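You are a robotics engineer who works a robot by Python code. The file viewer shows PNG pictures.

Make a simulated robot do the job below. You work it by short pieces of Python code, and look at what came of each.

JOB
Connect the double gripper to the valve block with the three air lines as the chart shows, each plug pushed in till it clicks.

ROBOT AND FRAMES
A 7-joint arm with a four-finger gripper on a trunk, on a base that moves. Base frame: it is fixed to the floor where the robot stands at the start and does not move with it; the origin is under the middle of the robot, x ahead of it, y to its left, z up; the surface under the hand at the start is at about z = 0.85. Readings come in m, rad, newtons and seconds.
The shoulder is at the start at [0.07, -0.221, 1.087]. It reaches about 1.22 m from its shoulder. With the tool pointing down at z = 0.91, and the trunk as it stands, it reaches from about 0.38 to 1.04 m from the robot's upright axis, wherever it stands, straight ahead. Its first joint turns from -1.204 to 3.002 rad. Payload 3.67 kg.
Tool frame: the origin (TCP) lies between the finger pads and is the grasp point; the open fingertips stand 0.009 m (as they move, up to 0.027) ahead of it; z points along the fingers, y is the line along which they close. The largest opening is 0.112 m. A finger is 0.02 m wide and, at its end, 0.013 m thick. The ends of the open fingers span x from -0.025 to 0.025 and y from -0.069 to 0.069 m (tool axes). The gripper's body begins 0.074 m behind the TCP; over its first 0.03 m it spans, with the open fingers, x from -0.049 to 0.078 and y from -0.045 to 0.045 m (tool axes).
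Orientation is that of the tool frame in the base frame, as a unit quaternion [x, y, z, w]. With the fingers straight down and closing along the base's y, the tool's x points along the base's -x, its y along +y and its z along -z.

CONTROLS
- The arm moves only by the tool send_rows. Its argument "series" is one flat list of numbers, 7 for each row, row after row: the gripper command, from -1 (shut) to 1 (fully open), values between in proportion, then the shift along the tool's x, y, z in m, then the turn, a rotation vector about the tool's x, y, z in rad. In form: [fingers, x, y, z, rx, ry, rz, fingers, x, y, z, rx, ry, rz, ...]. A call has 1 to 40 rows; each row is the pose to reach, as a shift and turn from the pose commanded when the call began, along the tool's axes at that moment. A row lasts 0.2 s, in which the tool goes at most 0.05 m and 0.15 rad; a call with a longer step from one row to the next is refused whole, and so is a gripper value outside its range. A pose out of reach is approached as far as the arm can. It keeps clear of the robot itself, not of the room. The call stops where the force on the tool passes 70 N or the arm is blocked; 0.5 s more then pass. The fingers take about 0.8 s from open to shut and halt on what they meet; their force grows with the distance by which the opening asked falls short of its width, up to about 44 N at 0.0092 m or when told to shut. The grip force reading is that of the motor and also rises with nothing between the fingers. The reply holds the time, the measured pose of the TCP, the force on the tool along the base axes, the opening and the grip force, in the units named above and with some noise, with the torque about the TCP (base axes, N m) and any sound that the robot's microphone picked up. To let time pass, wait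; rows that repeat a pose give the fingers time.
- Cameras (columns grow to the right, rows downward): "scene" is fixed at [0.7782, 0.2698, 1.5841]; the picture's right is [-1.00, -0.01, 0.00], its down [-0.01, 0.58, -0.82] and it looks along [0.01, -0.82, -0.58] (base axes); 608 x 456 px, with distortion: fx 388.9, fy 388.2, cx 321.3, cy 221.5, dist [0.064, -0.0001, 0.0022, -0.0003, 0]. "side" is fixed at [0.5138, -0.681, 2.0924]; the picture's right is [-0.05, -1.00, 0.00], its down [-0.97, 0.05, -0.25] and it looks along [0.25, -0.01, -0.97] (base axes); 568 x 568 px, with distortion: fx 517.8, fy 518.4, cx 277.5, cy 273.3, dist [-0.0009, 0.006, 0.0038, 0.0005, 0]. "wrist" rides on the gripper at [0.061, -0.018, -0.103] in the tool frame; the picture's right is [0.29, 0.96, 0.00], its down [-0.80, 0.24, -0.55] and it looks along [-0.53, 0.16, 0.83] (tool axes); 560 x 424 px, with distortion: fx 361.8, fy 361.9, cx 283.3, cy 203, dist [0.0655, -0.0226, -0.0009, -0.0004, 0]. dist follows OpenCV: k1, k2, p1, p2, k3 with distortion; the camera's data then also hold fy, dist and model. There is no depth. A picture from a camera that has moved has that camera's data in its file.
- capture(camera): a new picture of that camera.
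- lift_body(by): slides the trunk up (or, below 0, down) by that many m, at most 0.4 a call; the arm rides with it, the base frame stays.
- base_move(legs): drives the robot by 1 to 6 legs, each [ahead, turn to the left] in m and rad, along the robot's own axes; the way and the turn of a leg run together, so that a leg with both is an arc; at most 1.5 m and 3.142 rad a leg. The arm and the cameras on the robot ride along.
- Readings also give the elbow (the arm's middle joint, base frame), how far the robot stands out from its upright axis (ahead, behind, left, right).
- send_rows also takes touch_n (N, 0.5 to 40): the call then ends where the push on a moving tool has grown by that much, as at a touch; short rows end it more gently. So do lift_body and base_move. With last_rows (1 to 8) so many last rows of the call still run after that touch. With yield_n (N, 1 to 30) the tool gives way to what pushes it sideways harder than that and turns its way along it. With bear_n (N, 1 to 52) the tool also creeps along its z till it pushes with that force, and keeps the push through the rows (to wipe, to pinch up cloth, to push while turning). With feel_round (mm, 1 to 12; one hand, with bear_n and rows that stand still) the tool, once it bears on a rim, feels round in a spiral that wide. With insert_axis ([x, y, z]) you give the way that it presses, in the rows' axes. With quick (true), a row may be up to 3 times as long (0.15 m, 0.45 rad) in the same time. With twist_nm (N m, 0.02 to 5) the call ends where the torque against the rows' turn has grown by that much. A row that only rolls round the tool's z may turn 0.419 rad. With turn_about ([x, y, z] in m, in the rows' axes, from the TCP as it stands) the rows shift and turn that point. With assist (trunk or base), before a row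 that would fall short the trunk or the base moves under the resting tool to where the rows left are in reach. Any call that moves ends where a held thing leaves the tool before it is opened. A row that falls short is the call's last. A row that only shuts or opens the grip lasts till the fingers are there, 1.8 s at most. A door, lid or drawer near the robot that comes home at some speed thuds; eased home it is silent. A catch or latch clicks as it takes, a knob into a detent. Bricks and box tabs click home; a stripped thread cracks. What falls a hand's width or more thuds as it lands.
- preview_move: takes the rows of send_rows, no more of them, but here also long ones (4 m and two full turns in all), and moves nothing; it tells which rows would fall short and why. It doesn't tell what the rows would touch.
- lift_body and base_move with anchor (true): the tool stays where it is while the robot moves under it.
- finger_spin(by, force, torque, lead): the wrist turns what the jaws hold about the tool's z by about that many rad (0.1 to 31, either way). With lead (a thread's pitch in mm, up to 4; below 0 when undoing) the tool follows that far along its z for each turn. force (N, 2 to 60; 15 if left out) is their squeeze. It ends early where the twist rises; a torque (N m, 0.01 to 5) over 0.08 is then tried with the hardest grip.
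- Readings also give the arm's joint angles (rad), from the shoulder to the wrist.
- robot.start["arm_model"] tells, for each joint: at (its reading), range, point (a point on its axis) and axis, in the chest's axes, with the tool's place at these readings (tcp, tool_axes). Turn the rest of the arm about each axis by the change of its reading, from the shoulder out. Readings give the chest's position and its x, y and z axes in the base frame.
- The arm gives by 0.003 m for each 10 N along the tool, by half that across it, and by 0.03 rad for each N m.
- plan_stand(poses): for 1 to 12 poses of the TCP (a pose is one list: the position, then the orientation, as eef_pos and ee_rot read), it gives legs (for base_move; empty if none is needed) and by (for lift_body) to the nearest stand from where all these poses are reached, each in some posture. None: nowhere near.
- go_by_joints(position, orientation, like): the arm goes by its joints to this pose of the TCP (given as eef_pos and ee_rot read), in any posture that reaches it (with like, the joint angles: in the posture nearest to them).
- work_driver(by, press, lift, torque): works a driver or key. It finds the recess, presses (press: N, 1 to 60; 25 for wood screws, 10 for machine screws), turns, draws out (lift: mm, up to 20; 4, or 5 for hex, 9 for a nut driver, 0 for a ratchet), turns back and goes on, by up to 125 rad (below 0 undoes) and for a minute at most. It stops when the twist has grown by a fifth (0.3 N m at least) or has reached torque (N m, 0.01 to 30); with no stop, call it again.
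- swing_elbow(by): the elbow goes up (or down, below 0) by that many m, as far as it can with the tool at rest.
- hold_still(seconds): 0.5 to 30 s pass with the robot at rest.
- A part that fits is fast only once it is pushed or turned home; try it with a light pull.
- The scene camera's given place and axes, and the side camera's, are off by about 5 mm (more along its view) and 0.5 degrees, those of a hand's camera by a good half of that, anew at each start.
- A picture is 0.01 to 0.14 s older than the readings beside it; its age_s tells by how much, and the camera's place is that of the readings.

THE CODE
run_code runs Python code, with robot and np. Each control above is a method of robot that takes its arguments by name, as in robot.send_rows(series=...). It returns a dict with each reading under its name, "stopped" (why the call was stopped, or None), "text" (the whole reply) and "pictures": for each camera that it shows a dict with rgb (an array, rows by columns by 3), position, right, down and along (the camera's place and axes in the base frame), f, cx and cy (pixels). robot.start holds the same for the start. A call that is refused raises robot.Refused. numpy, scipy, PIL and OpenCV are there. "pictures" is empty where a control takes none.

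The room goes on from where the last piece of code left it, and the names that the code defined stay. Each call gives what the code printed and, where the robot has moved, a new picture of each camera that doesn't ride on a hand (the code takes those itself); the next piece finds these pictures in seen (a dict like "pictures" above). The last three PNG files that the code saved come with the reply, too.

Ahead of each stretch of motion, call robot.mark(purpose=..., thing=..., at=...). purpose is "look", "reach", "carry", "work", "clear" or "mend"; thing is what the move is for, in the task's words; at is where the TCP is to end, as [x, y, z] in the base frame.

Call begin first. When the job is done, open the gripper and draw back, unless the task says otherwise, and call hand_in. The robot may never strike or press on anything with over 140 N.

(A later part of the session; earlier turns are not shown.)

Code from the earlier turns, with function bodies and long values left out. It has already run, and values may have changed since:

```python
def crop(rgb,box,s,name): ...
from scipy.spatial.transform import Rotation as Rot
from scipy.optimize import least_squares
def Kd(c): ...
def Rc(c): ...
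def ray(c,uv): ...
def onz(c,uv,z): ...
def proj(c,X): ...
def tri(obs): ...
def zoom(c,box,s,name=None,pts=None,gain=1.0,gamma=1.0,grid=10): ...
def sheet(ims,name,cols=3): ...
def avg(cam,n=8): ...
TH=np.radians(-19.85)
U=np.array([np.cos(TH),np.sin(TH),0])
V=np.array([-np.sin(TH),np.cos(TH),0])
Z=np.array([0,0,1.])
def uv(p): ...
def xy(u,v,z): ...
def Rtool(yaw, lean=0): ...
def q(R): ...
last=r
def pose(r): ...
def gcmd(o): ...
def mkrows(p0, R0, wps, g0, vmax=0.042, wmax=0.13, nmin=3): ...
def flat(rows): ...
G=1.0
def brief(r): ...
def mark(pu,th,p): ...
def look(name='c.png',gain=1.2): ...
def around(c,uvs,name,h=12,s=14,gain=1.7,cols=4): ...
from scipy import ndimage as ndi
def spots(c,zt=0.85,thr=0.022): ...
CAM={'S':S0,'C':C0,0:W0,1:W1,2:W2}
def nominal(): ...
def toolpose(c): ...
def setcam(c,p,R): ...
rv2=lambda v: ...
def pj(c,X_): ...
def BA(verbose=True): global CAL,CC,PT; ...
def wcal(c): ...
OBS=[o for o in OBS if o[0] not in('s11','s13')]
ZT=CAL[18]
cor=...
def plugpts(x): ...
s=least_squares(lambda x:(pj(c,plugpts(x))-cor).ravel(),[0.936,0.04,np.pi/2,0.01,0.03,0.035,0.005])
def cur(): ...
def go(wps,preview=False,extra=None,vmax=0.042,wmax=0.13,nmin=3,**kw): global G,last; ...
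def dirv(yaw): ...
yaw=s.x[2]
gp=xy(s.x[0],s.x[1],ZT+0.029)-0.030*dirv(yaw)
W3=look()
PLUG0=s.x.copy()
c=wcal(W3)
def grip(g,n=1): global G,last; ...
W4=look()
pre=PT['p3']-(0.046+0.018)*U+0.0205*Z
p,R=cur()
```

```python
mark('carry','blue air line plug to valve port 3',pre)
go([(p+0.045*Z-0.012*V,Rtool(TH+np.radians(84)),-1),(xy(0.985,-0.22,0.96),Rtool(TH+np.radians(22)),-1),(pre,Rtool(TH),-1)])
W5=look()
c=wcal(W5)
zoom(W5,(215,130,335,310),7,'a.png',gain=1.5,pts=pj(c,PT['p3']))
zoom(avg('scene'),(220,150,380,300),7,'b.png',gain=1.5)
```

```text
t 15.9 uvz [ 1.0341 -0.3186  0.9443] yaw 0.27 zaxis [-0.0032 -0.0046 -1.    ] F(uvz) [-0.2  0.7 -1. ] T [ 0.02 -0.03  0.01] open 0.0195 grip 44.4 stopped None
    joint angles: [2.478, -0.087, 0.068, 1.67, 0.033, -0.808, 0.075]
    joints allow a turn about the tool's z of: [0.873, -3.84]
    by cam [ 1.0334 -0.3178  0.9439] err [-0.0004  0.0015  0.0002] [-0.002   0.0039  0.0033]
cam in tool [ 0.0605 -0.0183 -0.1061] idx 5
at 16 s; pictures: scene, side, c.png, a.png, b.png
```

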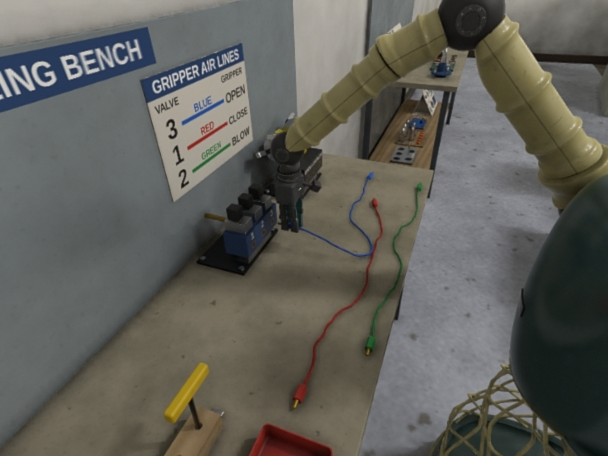

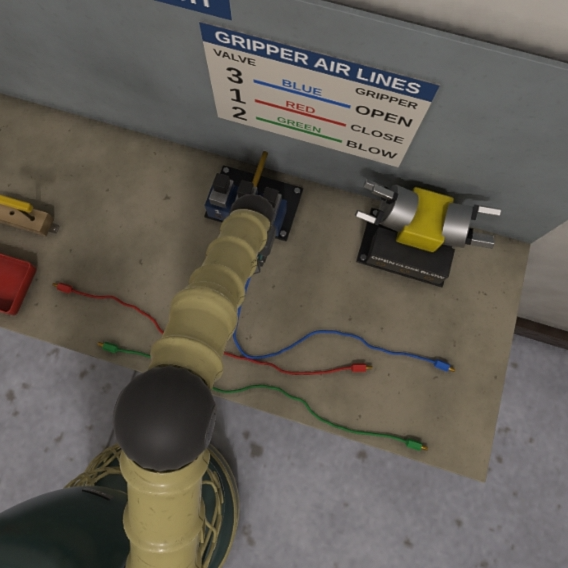

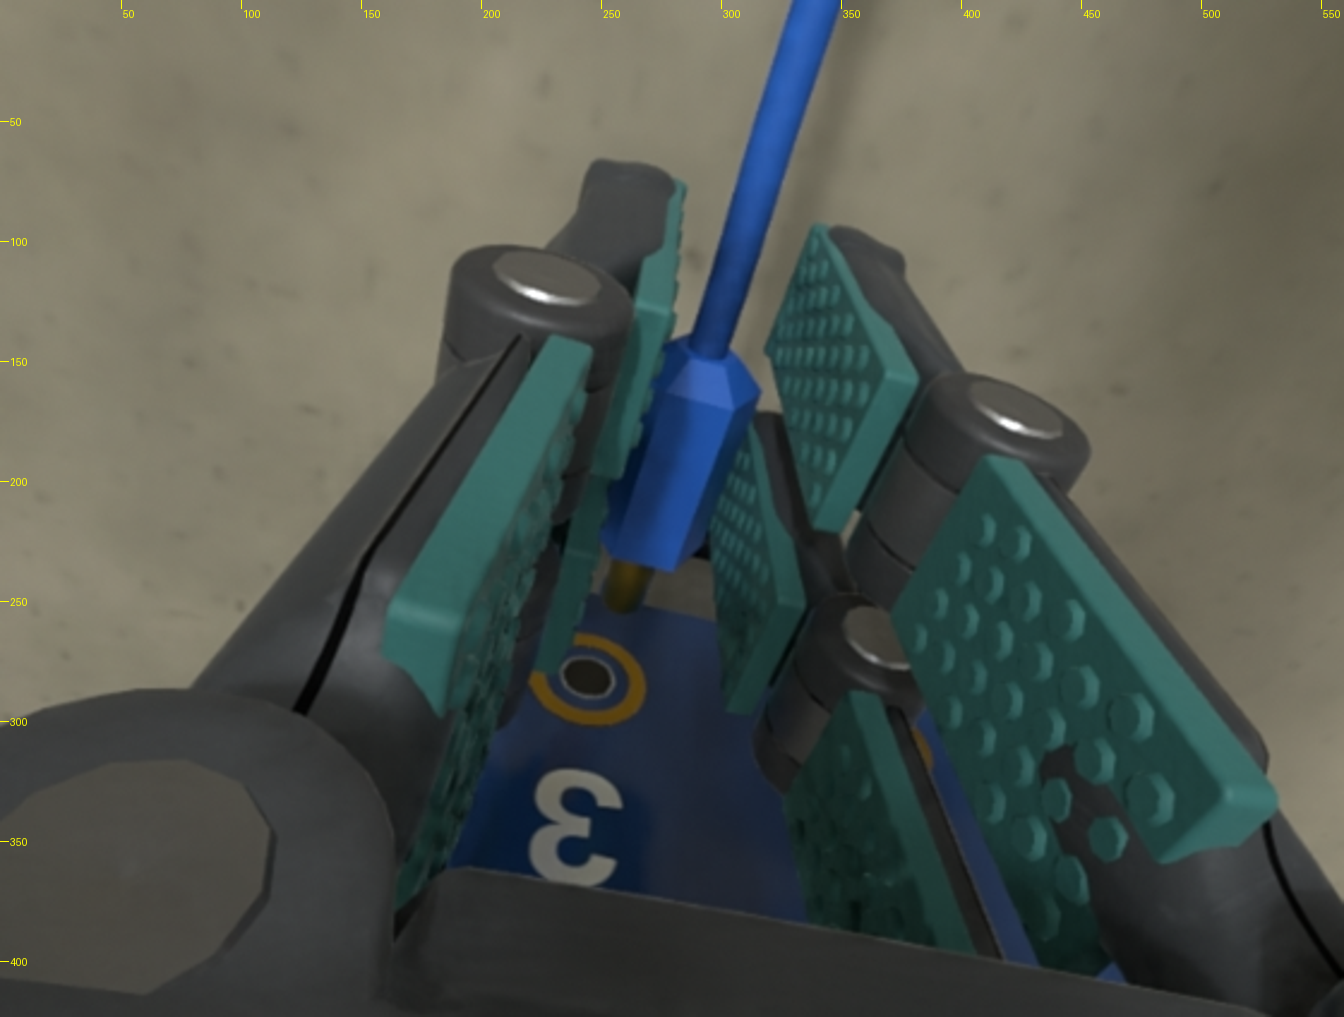

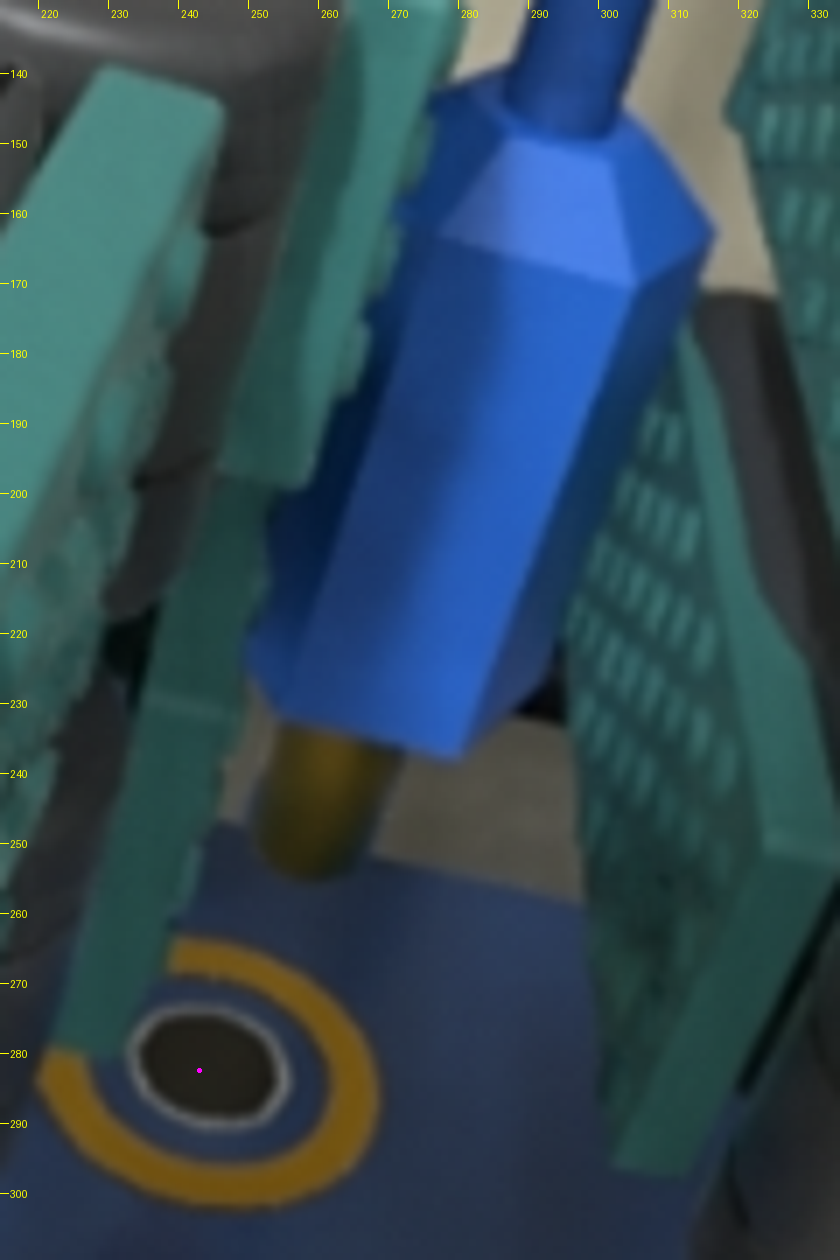

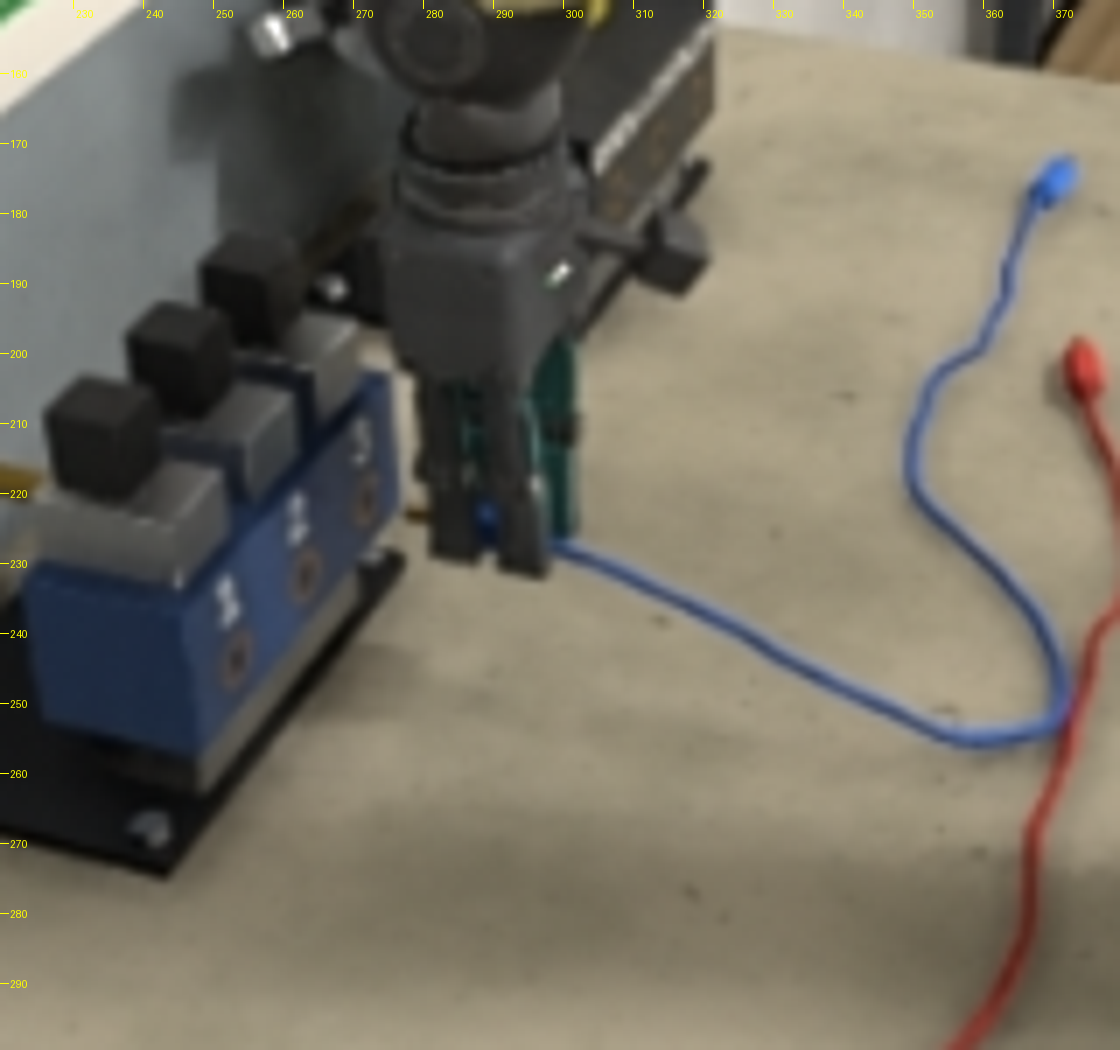

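```python
def ringfit(c,P0,name=None):
    # fits the orange ring on the face plane; returns the pixel of its centre
    rgb=np.asarray(c['rgb'],float); f=(rgb[...,0]-rgb[...,2])/(rgb.sum(2)+10)*0+rgb[...,0]-0.6*rgb[...,2]
    P_=P0.copy()
    for it in range(4):
        E=[]
        for a in np.linspace(0,2*np.pi,72,endpoint=False):
            d=np.cos(a)*V+np.sin(a)*Z; rr=np.linspace(0.0062,0.0155,80); px=pj(c,P_+rr[:,None]*d)
            val=ndi.map_coordinates(f,[px[:,1],px[:,0]],order=1); gr=ndi.map_coordinates(rgb[...,1]-0.5*rgb[...,0]-0.6*rgb[...,2],[px[:,1],px[:,0]],order=1)
            teal=ndi.map_coordinates(((rgb[...,1]>1.35*rgb[...,0])&(rgb[...,1]>0.95*rgb[...,2])).astype(float),[px[:,1],px[:,0]],order=1)
            b=max(np.median(val[:6]),np.median(val[-6:]))
            if val.max()-b<30 or teal.max()>0.2: continue
            w_=np.clip(val-(b+val.max())/2,0,None); E.append((a,(w_*rr).sum()/w_.sum()))
        E=np.array(E); pts=np.stack([E[:,1]*np.cos(E[:,0]),E[:,1]*np.sin(E[:,0])],1)
        s=least_squares(lambda x:(np.linalg.norm(pts-x[:2],axis=1)-x[2])*1000,[0,0,0.01],loss='soft_l1',f_scale=0.1)
        P_=P_+s.x[0]*V+s.x[1]*Z
    print('ring n',len(E),'r',s.x[2],'rms mm',np.std(s.fun),'at',uv(P_),'px',pj(c,P_)[0])
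    return pj(c,P_)[0],s.x[2],P_
px,r_,_=ringfit(wcal(W5),PT['p3'])
CAM[3]=W3;CAM[5]=W5
OBS.append(('p3',5,tuple(px),0.3))
for i,(a,b) in enumerate(zip(cor[[0,1,2,3,6,7,8,9]],[(256.3,234.2),(281.6,240.8),(245.5,218),(294,229.5),(265.8,151.2),(319.8,166),(290,152),(303.6,155.8)])):
    OBS+=[('k%d'%i,2,tuple(a),0.5),('k%d'%i,3,b,0.5)]
def portcon(P_,x):
    A=np.array([uv(P_[k]) for k in['p1','p2','p3','pO','pC','pB']])
    co=np.polyfit(A[:,1],A[:,0],1); sp_=np.diff(A[:,1])[[0,1,3,4]]
    return np.concatenate([(A[:,2]-A[:,2].mean()),A[:,0]-np.polyval(co,A[:,1]),sp_-sp_.mean(),[P_[k][2]-x[18]-0.0172 for k in('k0','k1')],[P_[k][2]-x[18]-0.0086 for k in('k2','k3','k4','k5')]])/0.0003
EXTRA=[portcon]
BA(False); ZT=CAL[18]
def plugmodel(Rr=0.0099,L=0.030,L2=0.0342,r2=0.0048):
    # plug frame like the tool's: -x ahead, y left, z down; origin at the front face
    return np.array([[s,r_*a,-r_*b] for s,r_ in[(0,Rr),(L,Rr),(L2,r2)] for a,b in[(-.5,.866),(.5,.866),(-1,0),(1,0)]])
def inhand(idx,px,z0):
    M=plugmodel()[idx]
    def f(x): return np.concatenate([(pj(CC['T'],M@rv2(x[3:]).T+x[:3])-px).ravel()/0.5,[(x[2]-z0)/0.0007,x[1]/0.0005,x[5]/0.02]])
    s=least_squares(f,[-0.03,0,z0,0,0,0]); R=rv2(s.x[3:])
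    print('in hand',s.x[:3],'deg',np.degrees(s.x[3:]),'res',np.round(s.fun,1)); return s.x[:3],R
z0=toolpose(W4)[0][2]-ZT-0.0086; print(z0)
hp,hR=inhand([0,1,3,4,5,7,8,9],np.array([(253.7,232.2),(279.5,238.2),(291.5,227.5),(276.7,162.8),(305.3,170.8),(317,162.6),(287.6,148.6),(301.2,152.3)]),z0)
p,R=cur(); tip=p+R@(hp+hR@[-0.016,0,0]); print('tip',uv(tip),'axis',uv(R@hR@[-1,0,0]))
px,r_,P3=ringfit(wcal(W5),PT['p3'])
circ=np.array([hp+hR@[-0.016,0.0035*np.cos(a),0.0035*np.sin(a)] for a in np.linspace(0,6.28,16)])
zoom(W5,(235,215,295,270),14,'a.png',gain=2,pts=pj(CC['T'],circ))
C5=avg('scene');zoom(C5,(260,205,300,240),20,'b.png',gain=1.5,pts=pj(CC['C'],np.array([tip,P3,p+R@hp])))
```

```text
ring n 51 r 0.009542525324794352 rms mm 0.02665884000610823 at [ 1.0978 -0.3188  0.9226] px [244.4437 281.8762]
cost 18.11943717341274 142
wrist [-0.0049  0.0003  0.0129  0.0008 -0.0035  0.0008] [0.0003 0.0003 0.0008 0.0015 0.0017 0.0017] t [ 0.0548 -0.0186 -0.0937]
side [-0.0008  0.0006  0.0003 -0.0041  0.0018  0.006 ] scene [-0.0043 -0.0047 -0.005  -0.0022 -0.0014 -0.0053]
ztab.. [0.8472 0.0086 0.0256 0.0002] [0.0012 0.0007 0.0008 0.0002]
p1 [ 1.0969 -0.2042  0.9232] [0.001  0.0008 0.0013] [('S', [-0.1, -0.1]), ('C', [0.0, 0.2]), (1, [-0.1, 0.1])]
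p2 [ 1.097  -0.2616  0.9232] [0.001  0.0006 0.0013] [('S', [-0.0, 0.1]), ('C', [0.1, 0.1]), (1, [0.0, 0.2])]
p3 [ 1.0971 -0.319   0.9232] [0.001  0.0006 0.0013] [('S', [-0.2, 0.2]), ('C', [0.1, -0.2]), (1, [-0.0, -0.0]), (5, [-0.0, -0.0])]
pB [ 1.0977 -0.7194  0.9232] [0.0013 0.0013 0.0013] [('S', [-0.0, 0.0]), ('C', [-0.1, 0.1])]
pC [ 1.0976 -0.6619  0.9232] [0.0012 0.0012 0.0013] [('S', [-0.0, -0.1]), ('C', [0.1, 0.1])]
pO [ 1.0975 -0.6045  0.9232] [0.0011 0.0011 0.0013] [('S', [0.1, -0.3]), ('C', [0.2, -0.2]), (1, [0.0, -0.1])]
0.02175974200727276
in hand [-0.0294 -0.      0.0213] deg [ 0.1055 -0.8608  0.2343] res [ 0.8 -0.2 -0.1 -0.2 -0.2 -0.1  0.1  0.6 -0.5 -0.  -0.2  0.8  0.2 -0.6  0.1 -0.4 -0.7 -0.   0.2]
tip [ 1.0787 -0.3178  0.9227] axis [ 0.9999 -0.0007  0.0121]
ring n 51 r 0.00950154898543959 rms mm 0.025825407239786016 at [ 1.0971 -0.3188  0.9232] px [244.435  281.8708]
at 16 s; pictures: a.png, b.png
```

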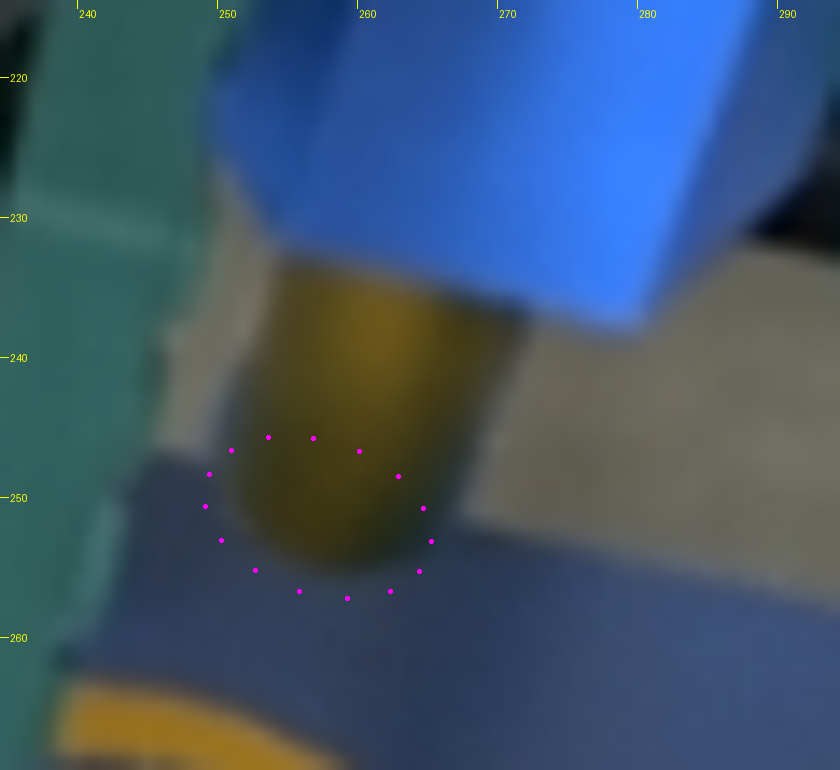

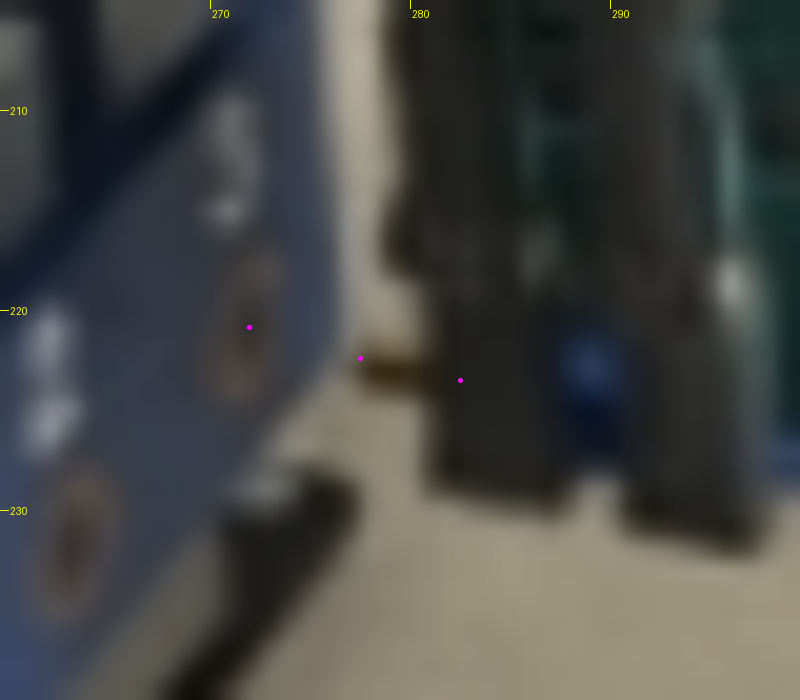

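```python
NL=0.015
Rins=Rtool(TH)
def tcp_for(P_,depth,R=None):
    R=Rins if R is None else R
    return P_+depth*U-R@(hp+hR@[-NL,0,0])
Pt=P3+0.0003*Z
mark('work','blue air line plug into valve port 3',tcp_for(Pt,NL))
go([(tcp_for(Pt,-0.006),Rins,-1),(tcp_for(Pt,NL),Rins,-1)],vmax=0.004,touch_n=5)
W6=look()
```

```text
t 18.0 uvz [ 1.0537 -0.3194  0.9437] yaw 0.4 zaxis [ 0.0006  0.0082 -1.    ] F(uvz) [0.  0.  0.4] T [ 0.02 -0.02 -0.02] open 0.0195 grip 43.9 stopped stopped in row 8: the force on the tool changed by as much as was asked; the commanded pose now lies on the row's line, as far along as the tool got
    joint angles: [2.45, -0.077, 0.068, 1.616, 0.033, -0.831, 0.068]
    joints allow a turn about the tool's z of: [0.873, -3.84]
    stopped in row 8: the force on the tool changed by as much as was asked; the commanded pose now lies on the row's line, as far along as the tool got
    by cam [ 1.0528 -0.318   0.9439] err [-0.015   0.0008 -0.0006] [ 0.0083 -0.003   0.0057]
cam in tool [ 0.0605 -0.0175 -0.1068] idx 6
at 18 s; pictures: scene, side, c.png
```

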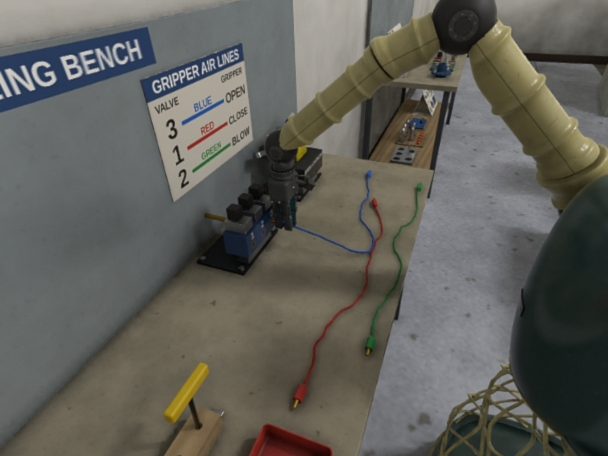

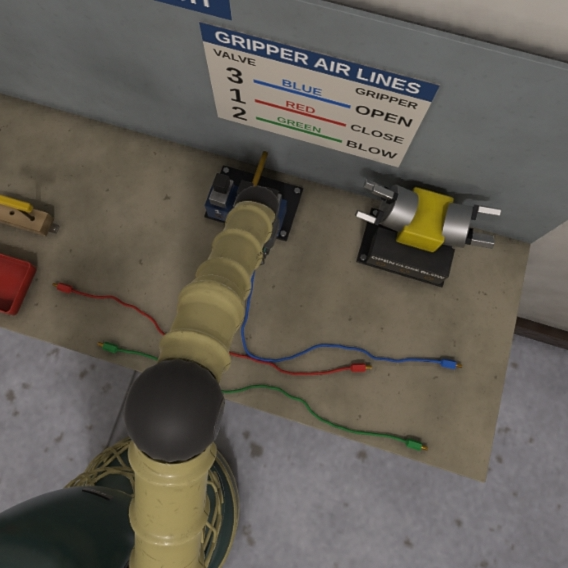

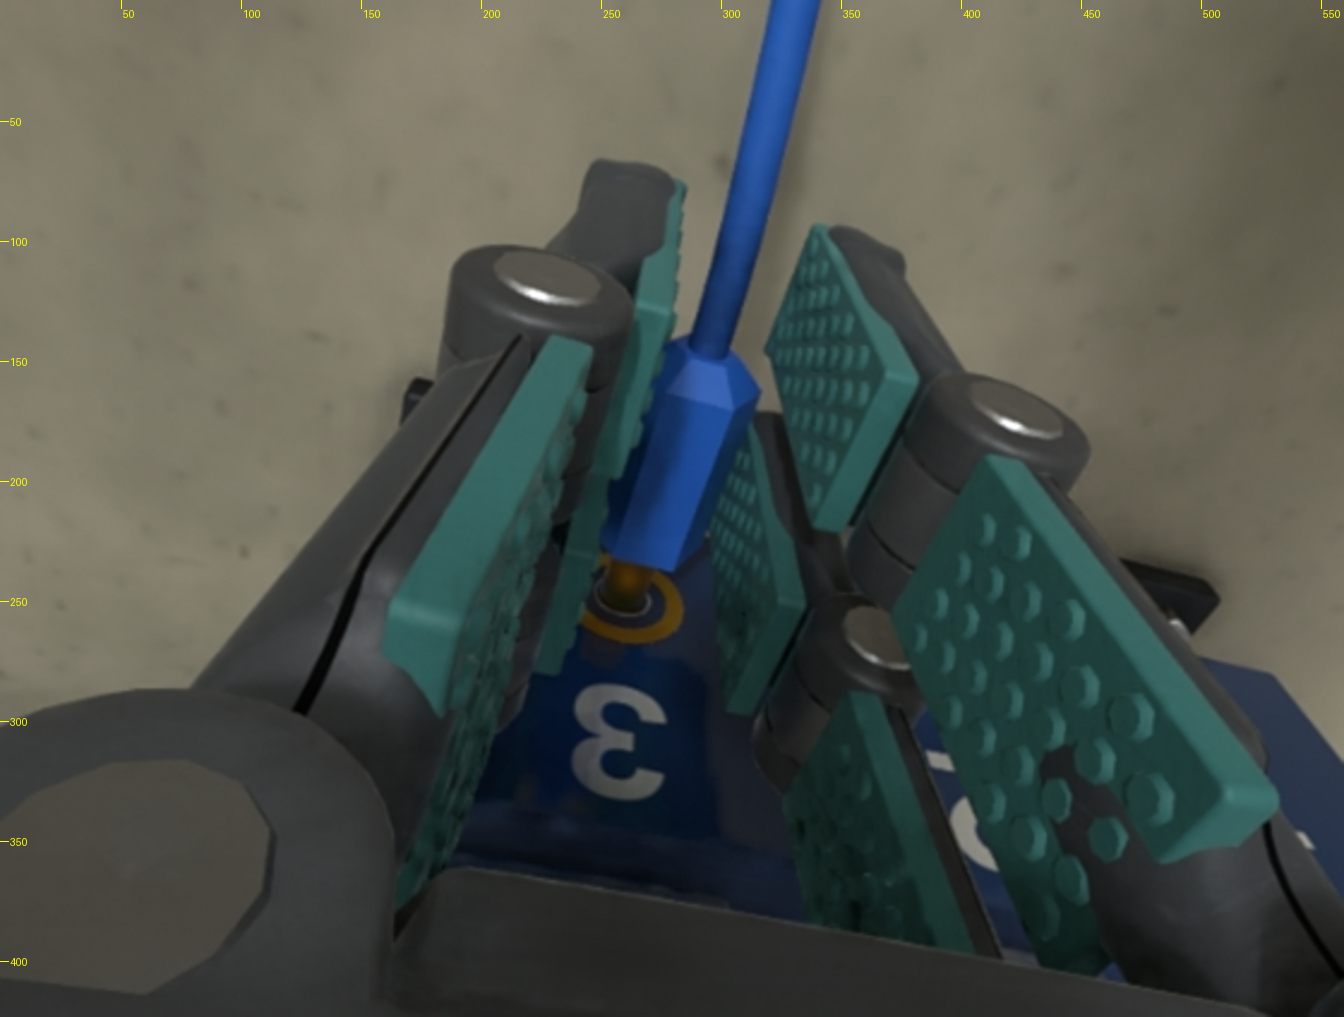

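```python
c=wcal(W6); px,r_,P3b=ringfit(c,PT['p3'])
p,R=cur(); tip=p+R@(hp+hR@[-NL,0,0]); print('tip',uv(tip))
zoom(W6,(230,215,295,275),16,'a.png',gain=2.2,pts=[px,pj(c,tip)[0]])
```

```text
ring n 32 r 0.00954508244589388 rms mm 0.021559778243286143 at [ 1.0971 -0.3173  0.9218] px [258.9043 248.0815]
tip [ 1.0972 -0.3176  0.9229]
at 18 s; pictures: a.png
```

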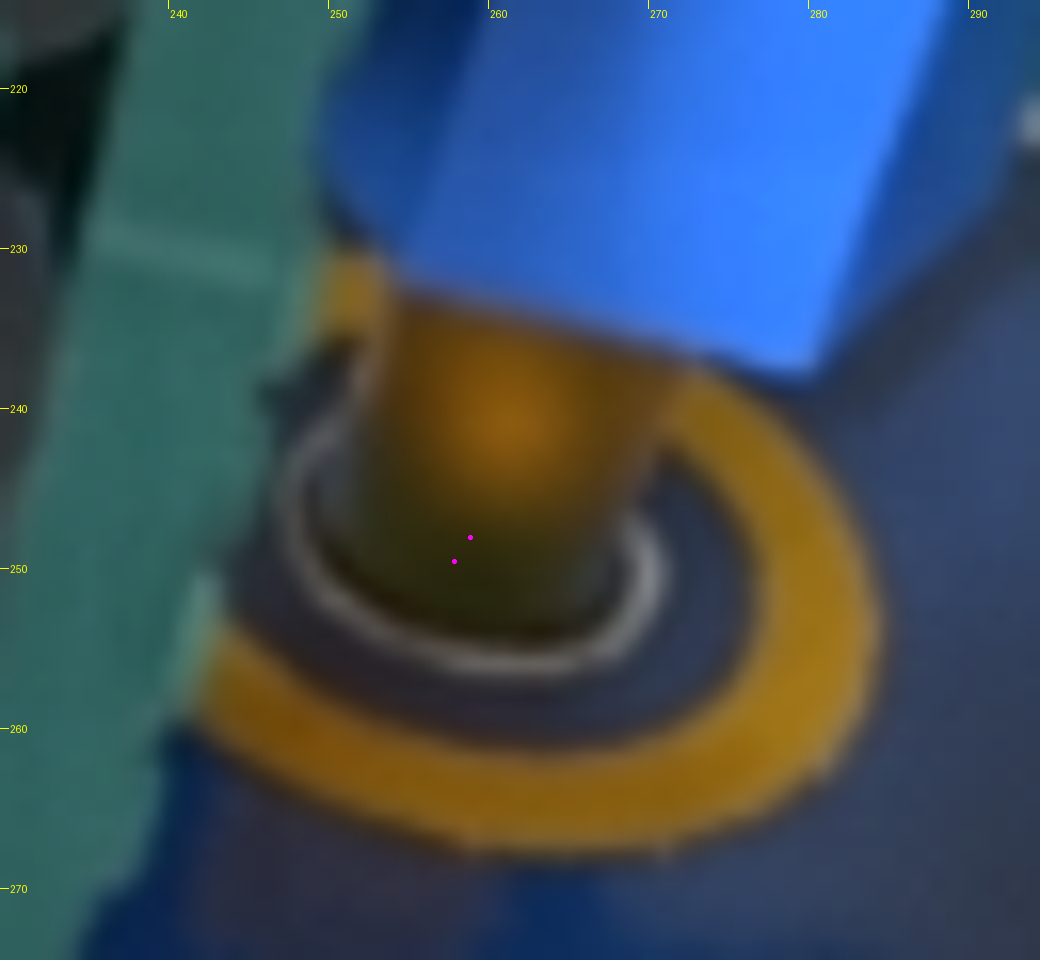

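```python
def rel(ds,g=None,**kw):
    # ds: list of shifts in bench axes (u,v,z) from the commanded pose
    global last,G
    p0,R0=cur(); rows=[]
    for i,d in enumerate(ds):
        gg=G if g is None else g[i]
        rows.append([gg]+list(R0.T@xy(*d))+[0,0,0])
    last=robot.send_rows(series=flat(rows),**kw); G=rows[-1][0]; brief(last); p,R=cur(); print('    by cam',uv(p),'moved',uv(p-p0)); return last
rel([(0.001,0,-0.0007),(0.003,0,-0.0007),(0.006,0,-0.0007),(0.009,0,-0.0007),(0.012,0,-0.0007),(0.014,0,-0.0007),(0.016,0,-0.0007)],touch_n=15)
W7=look()
zoom(W7,(215,130,335,290),7,'a.png',gain=1.8)
```

```text
t 19.8 uvz [ 1.0665 -0.3206  0.9453] yaw 0.4 zaxis [-0.0034  0.0075 -1.    ] F(uvz) [-9.3 -0.8  1.7] T [ 0.03  0.1  -0.02] open 0.0195 grip 43.3 stopped None
    joint angles: [2.428, -0.077, 0.065, 1.571, 0.031, -0.857, 0.068]
    joints allow a turn about the tool's z of: [1.047, -3.84]
    heard: snap
    by cam [ 1.0664 -0.3179  0.945 ] moved [0.0135 0.0001 0.0011]
cam in tool [ 0.0599 -0.0161 -0.1062] idx 7
at 20 s; pictures: scene, side, c.png, a.png
```

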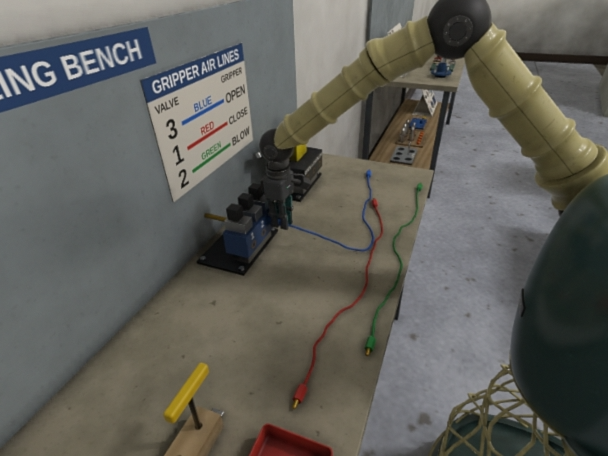

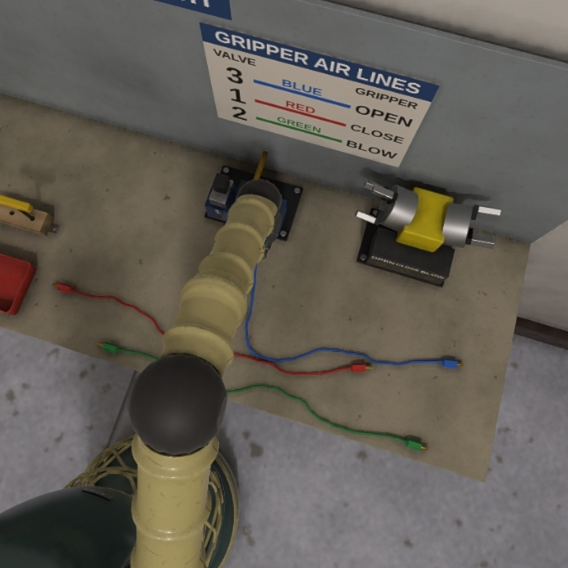

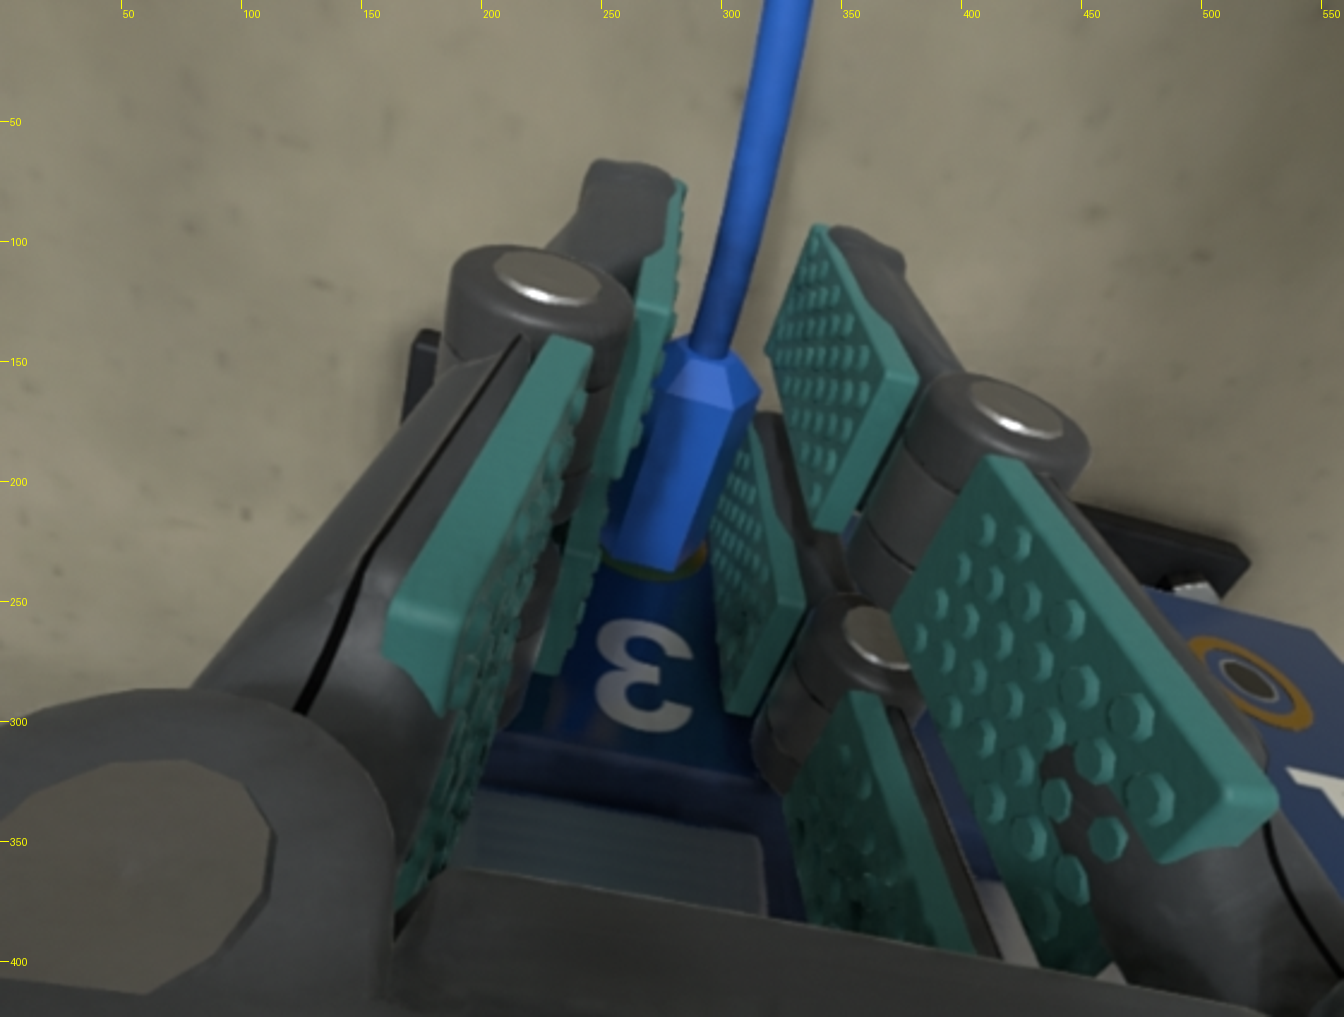

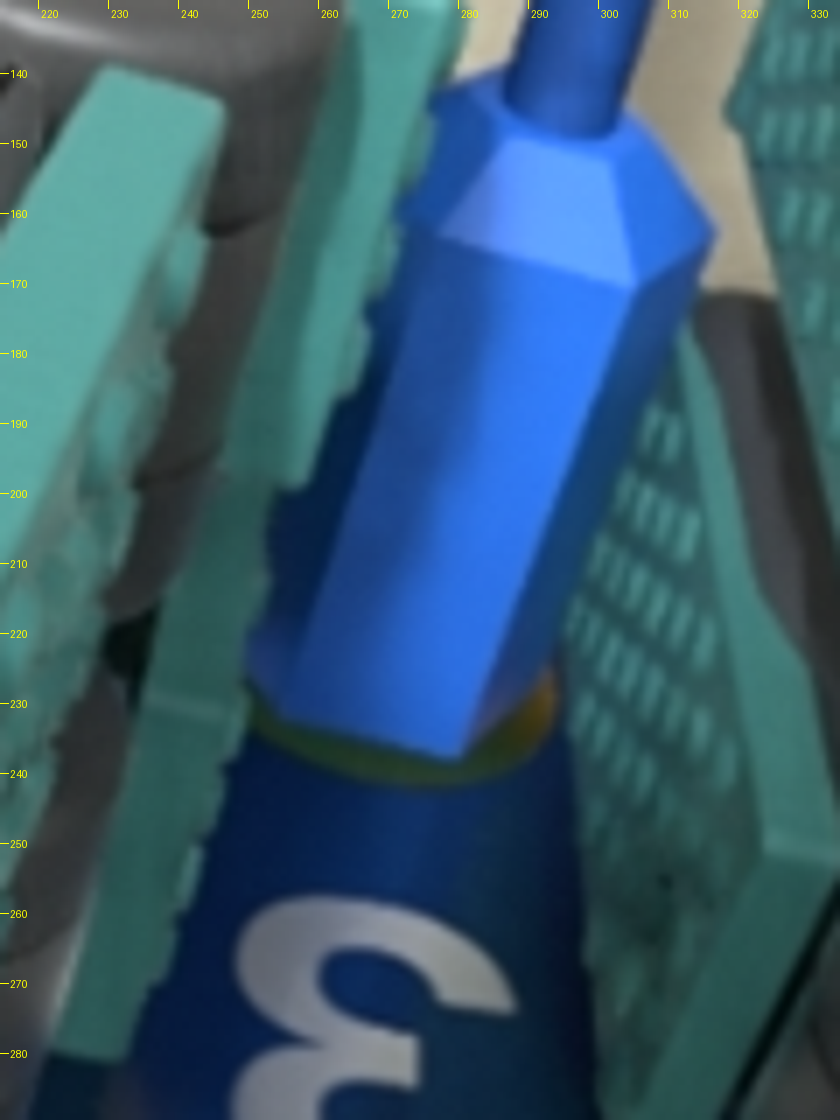

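```python
SEAT=[cur()[0]]
mark('work','blue plug in valve port 3, light pull',cur()[0]-0.002*U)
rel([(-0.0015,0,0),(-0.0026,0,0)])
W8=look()
S1=avg('side');C1=avg('scene')
sheet([zoom(S1,(425,340,475,390),12,gain=1.4),zoom(C1,(345,150,395,200),12,gain=1.4)],'a.png',2)
```

```text
t 20.6 uvz [ 1.0664 -0.3202  0.9448] yaw 0.04 zaxis [ 0.0079  0.0014 -1.    ] F(uvz) [-1.4 -0.3  3.7] T [ 0.05 -0.13  0.01] open 0.0195 grip 43.4 stopped None
    joint angles: [2.431, -0.082, 0.061, 1.58, 0.031, -0.841, 0.075]
    joints allow a turn about the tool's z of: [1.047, -3.84]
    by cam [ 1.0652 -0.3173  0.9437] moved [-0.0011  0.0006 -0.0013]
cam in tool [ 0.0608 -0.016  -0.1055] idx 8
at 21 s; pictures: scene, side, c.png, a.png
```

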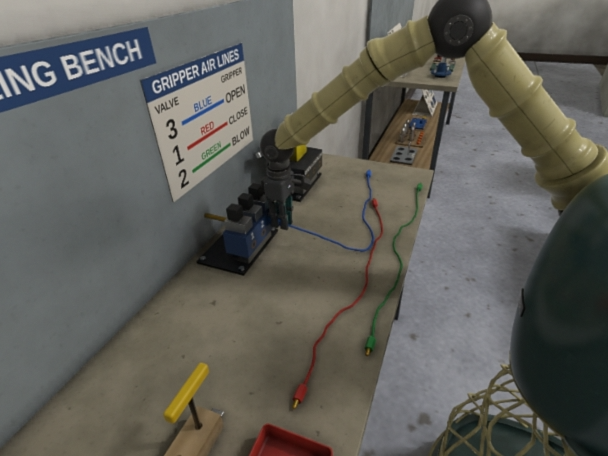

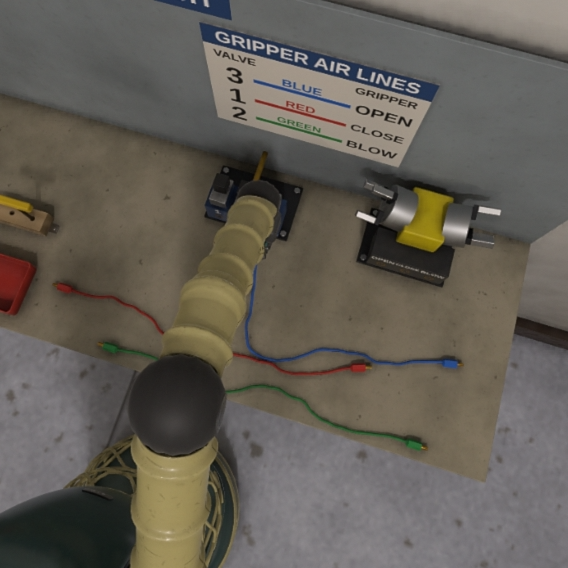

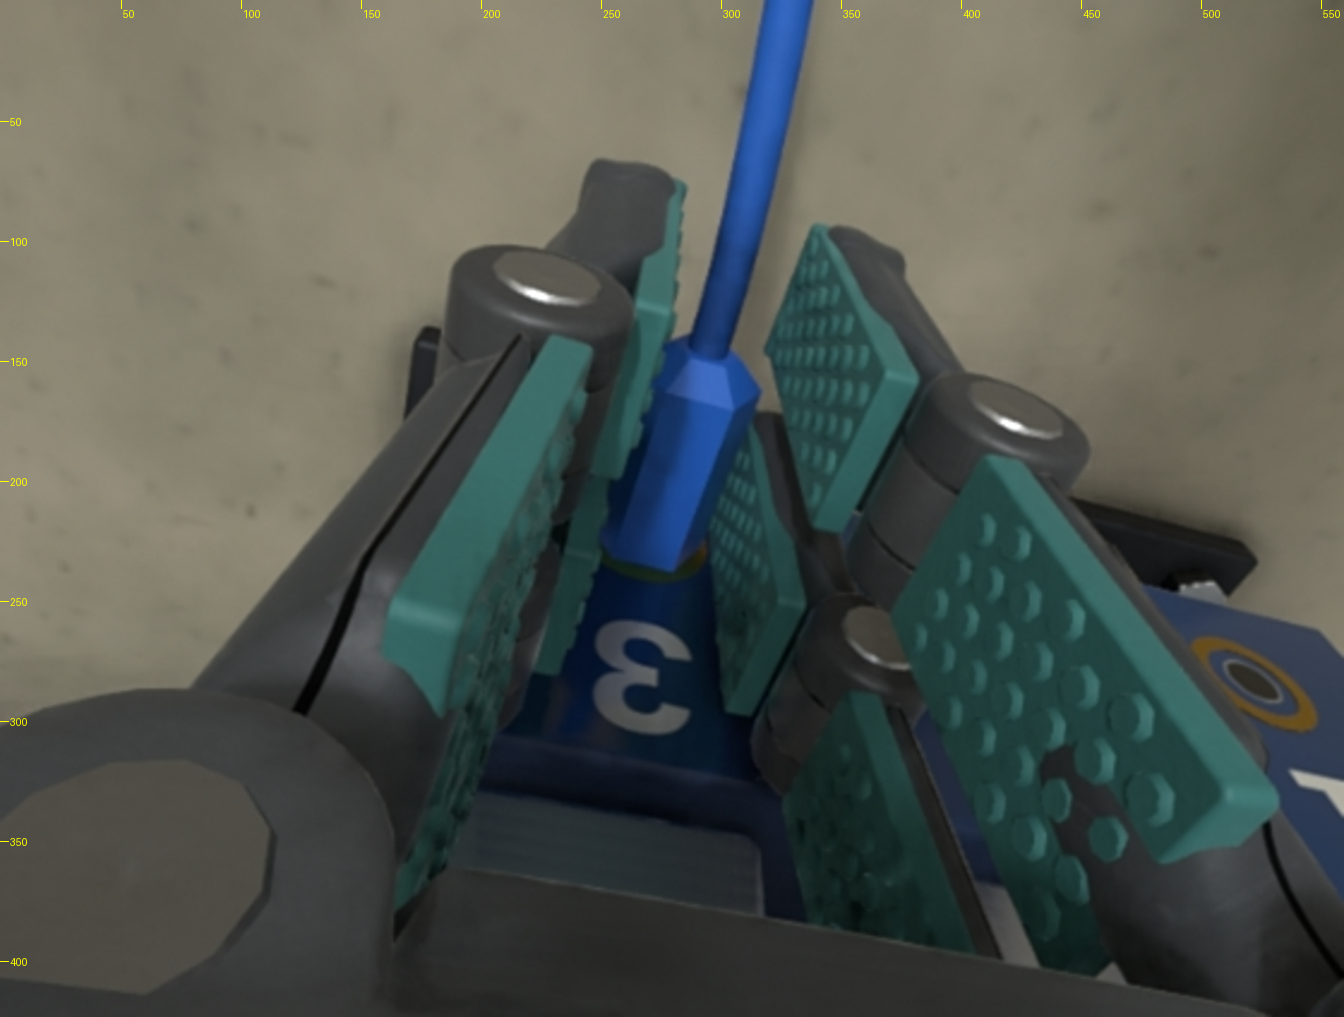

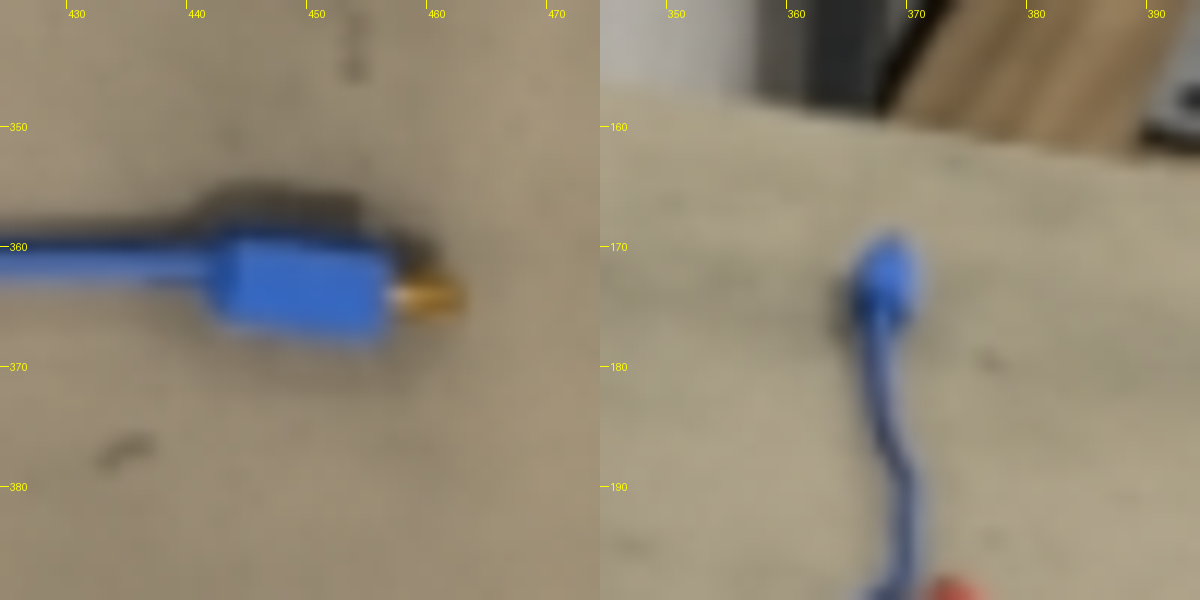

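```python
rel([(-0.002,0,0)])
W9=look()
zoom(W9,(215,130,335,290),5,'c.png',gain=1.8)
a=onz(CC['S'],(456.6,363.8),ZT+0.0086); b=onz(CC['S'],(442,362.5),ZT+0.0086); t=onz(CC['S'],(462.8,364.3),ZT+0.0086)
d=uv(t-b); print(uv(a),np.degrees(np.arctan2(d[1],d[0])))
```

```text
t 20.9 uvz [ 1.0664 -0.3202  0.9448] yaw 0.04 zaxis [ 0.0079  0.0014 -1.    ] F(uvz) [2.7 0.  2.1] T [ 0.04 -0.14  0.01] open 0.0195 grip 44.3 stopped None
    joint angles: [2.433, -0.084, 0.063, 1.581, 0.031, -0.841, 0.075]
    joints allow a turn about the tool's z of: [1.047, -3.84]
    by cam [ 1.0652 -0.3173  0.9437] moved [ 0. -0.  0.]
cam in tool [ 0.0608 -0.016  -0.1055] idx 9
[ 0.9353 -0.8449  0.8558] -77.4945157695456
at 21 s; pictures: scene, side, c.png
```

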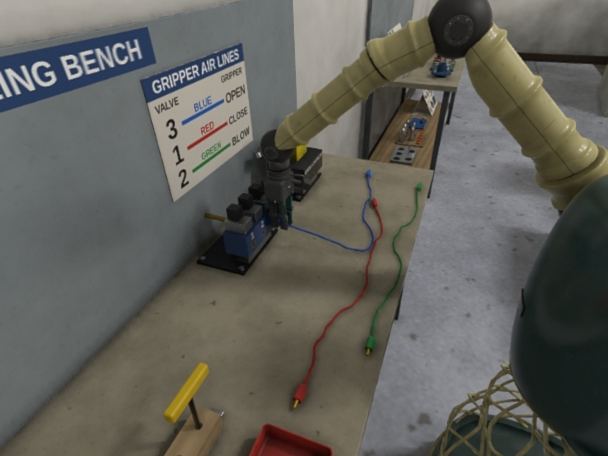

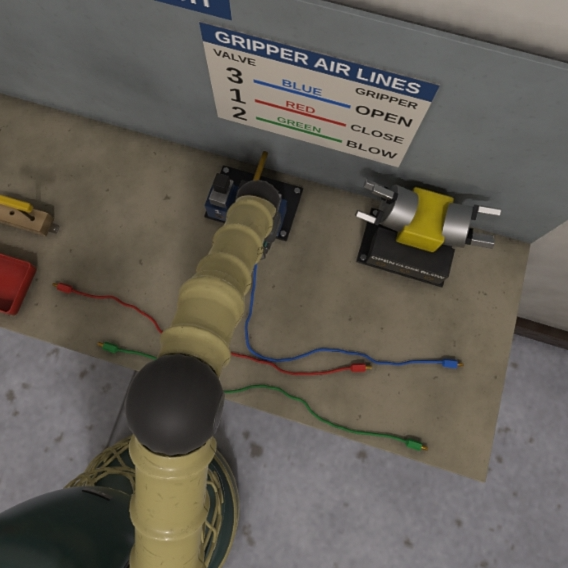

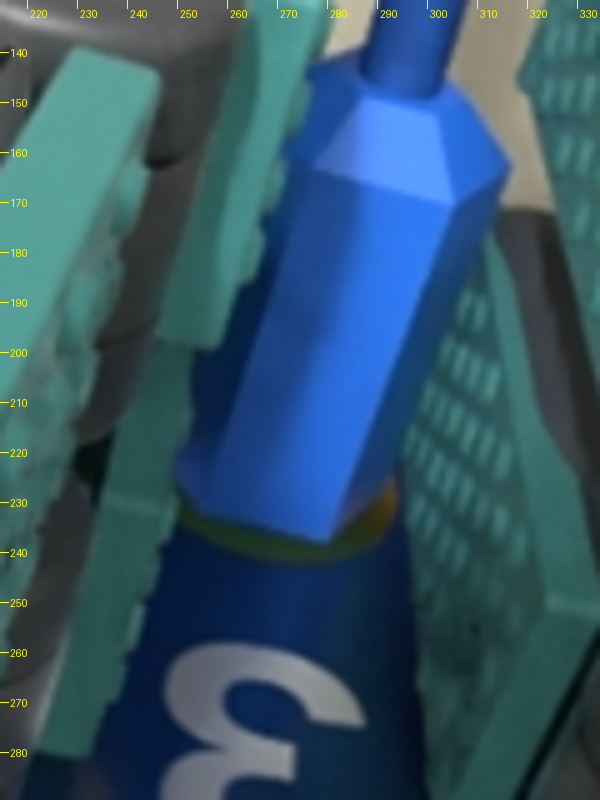

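```python
yaw=np.radians(-77.5); tgt=a-0.03*dirv(yaw); tgt[2]=0.955
p,R=cur()
g=gcmd(0.042)
wps=[(p+0.045*Z-0.012*U,Rtool(TH),g),(xy(0.98,-0.5,1.01),Rtool(TH+np.radians(-30)),g),(tgt,Rtool(TH+yaw),g)]
go(wps,preview=True)
mark('clear','blue plug in valve port 3',p)
grip(g)
mark('reach','blue air line, gripper-side plug',tgt)
go(wps)
W10=look()
```

```text
16 every row is in reach
t 21.8 uvz [ 1.0646 -0.3211  0.9427] yaw 0.15 zaxis [-0.003   0.0056 -1.    ] F(uvz) [ 0.2  0.5 -0.4] T [ 0.04 -0.01  0.03] open 0.0416 grip 0.1 stopped None
    mean force: [0.52, 0.24, 0.89]
    joint angles: [2.428, -0.079, 0.063, 1.576, 0.033, -0.85, 0.072]
    joints allow a turn about the tool's z of: [1.047, -3.84]
t 26.0 uvz [ 0.9292 -0.8171  0.9589] yaw -77.53 zaxis [ 0.0024 -0.0082 -1.    ] F(uvz) [ 0.4 -0.6 -0.1] T [-0.02 -0.04 -0.02] open 0.0416 grip 0.1 stopped None
    joint angles: [2.484, 0.255, -0.593, 1.602, 0.227, -0.867, 0.579]
    joints allow a turn about the tool's z of: [2.967, -4.538]
    by cam [ 0.9311 -0.8137  0.9584] err [0.0022 0.0019 0.0034] [-0.0064  0.0009  0.0017]
cam in tool [ 0.0623 -0.0164 -0.1062] idx 10
at 26 s; pictures: scene, side, c.png
```

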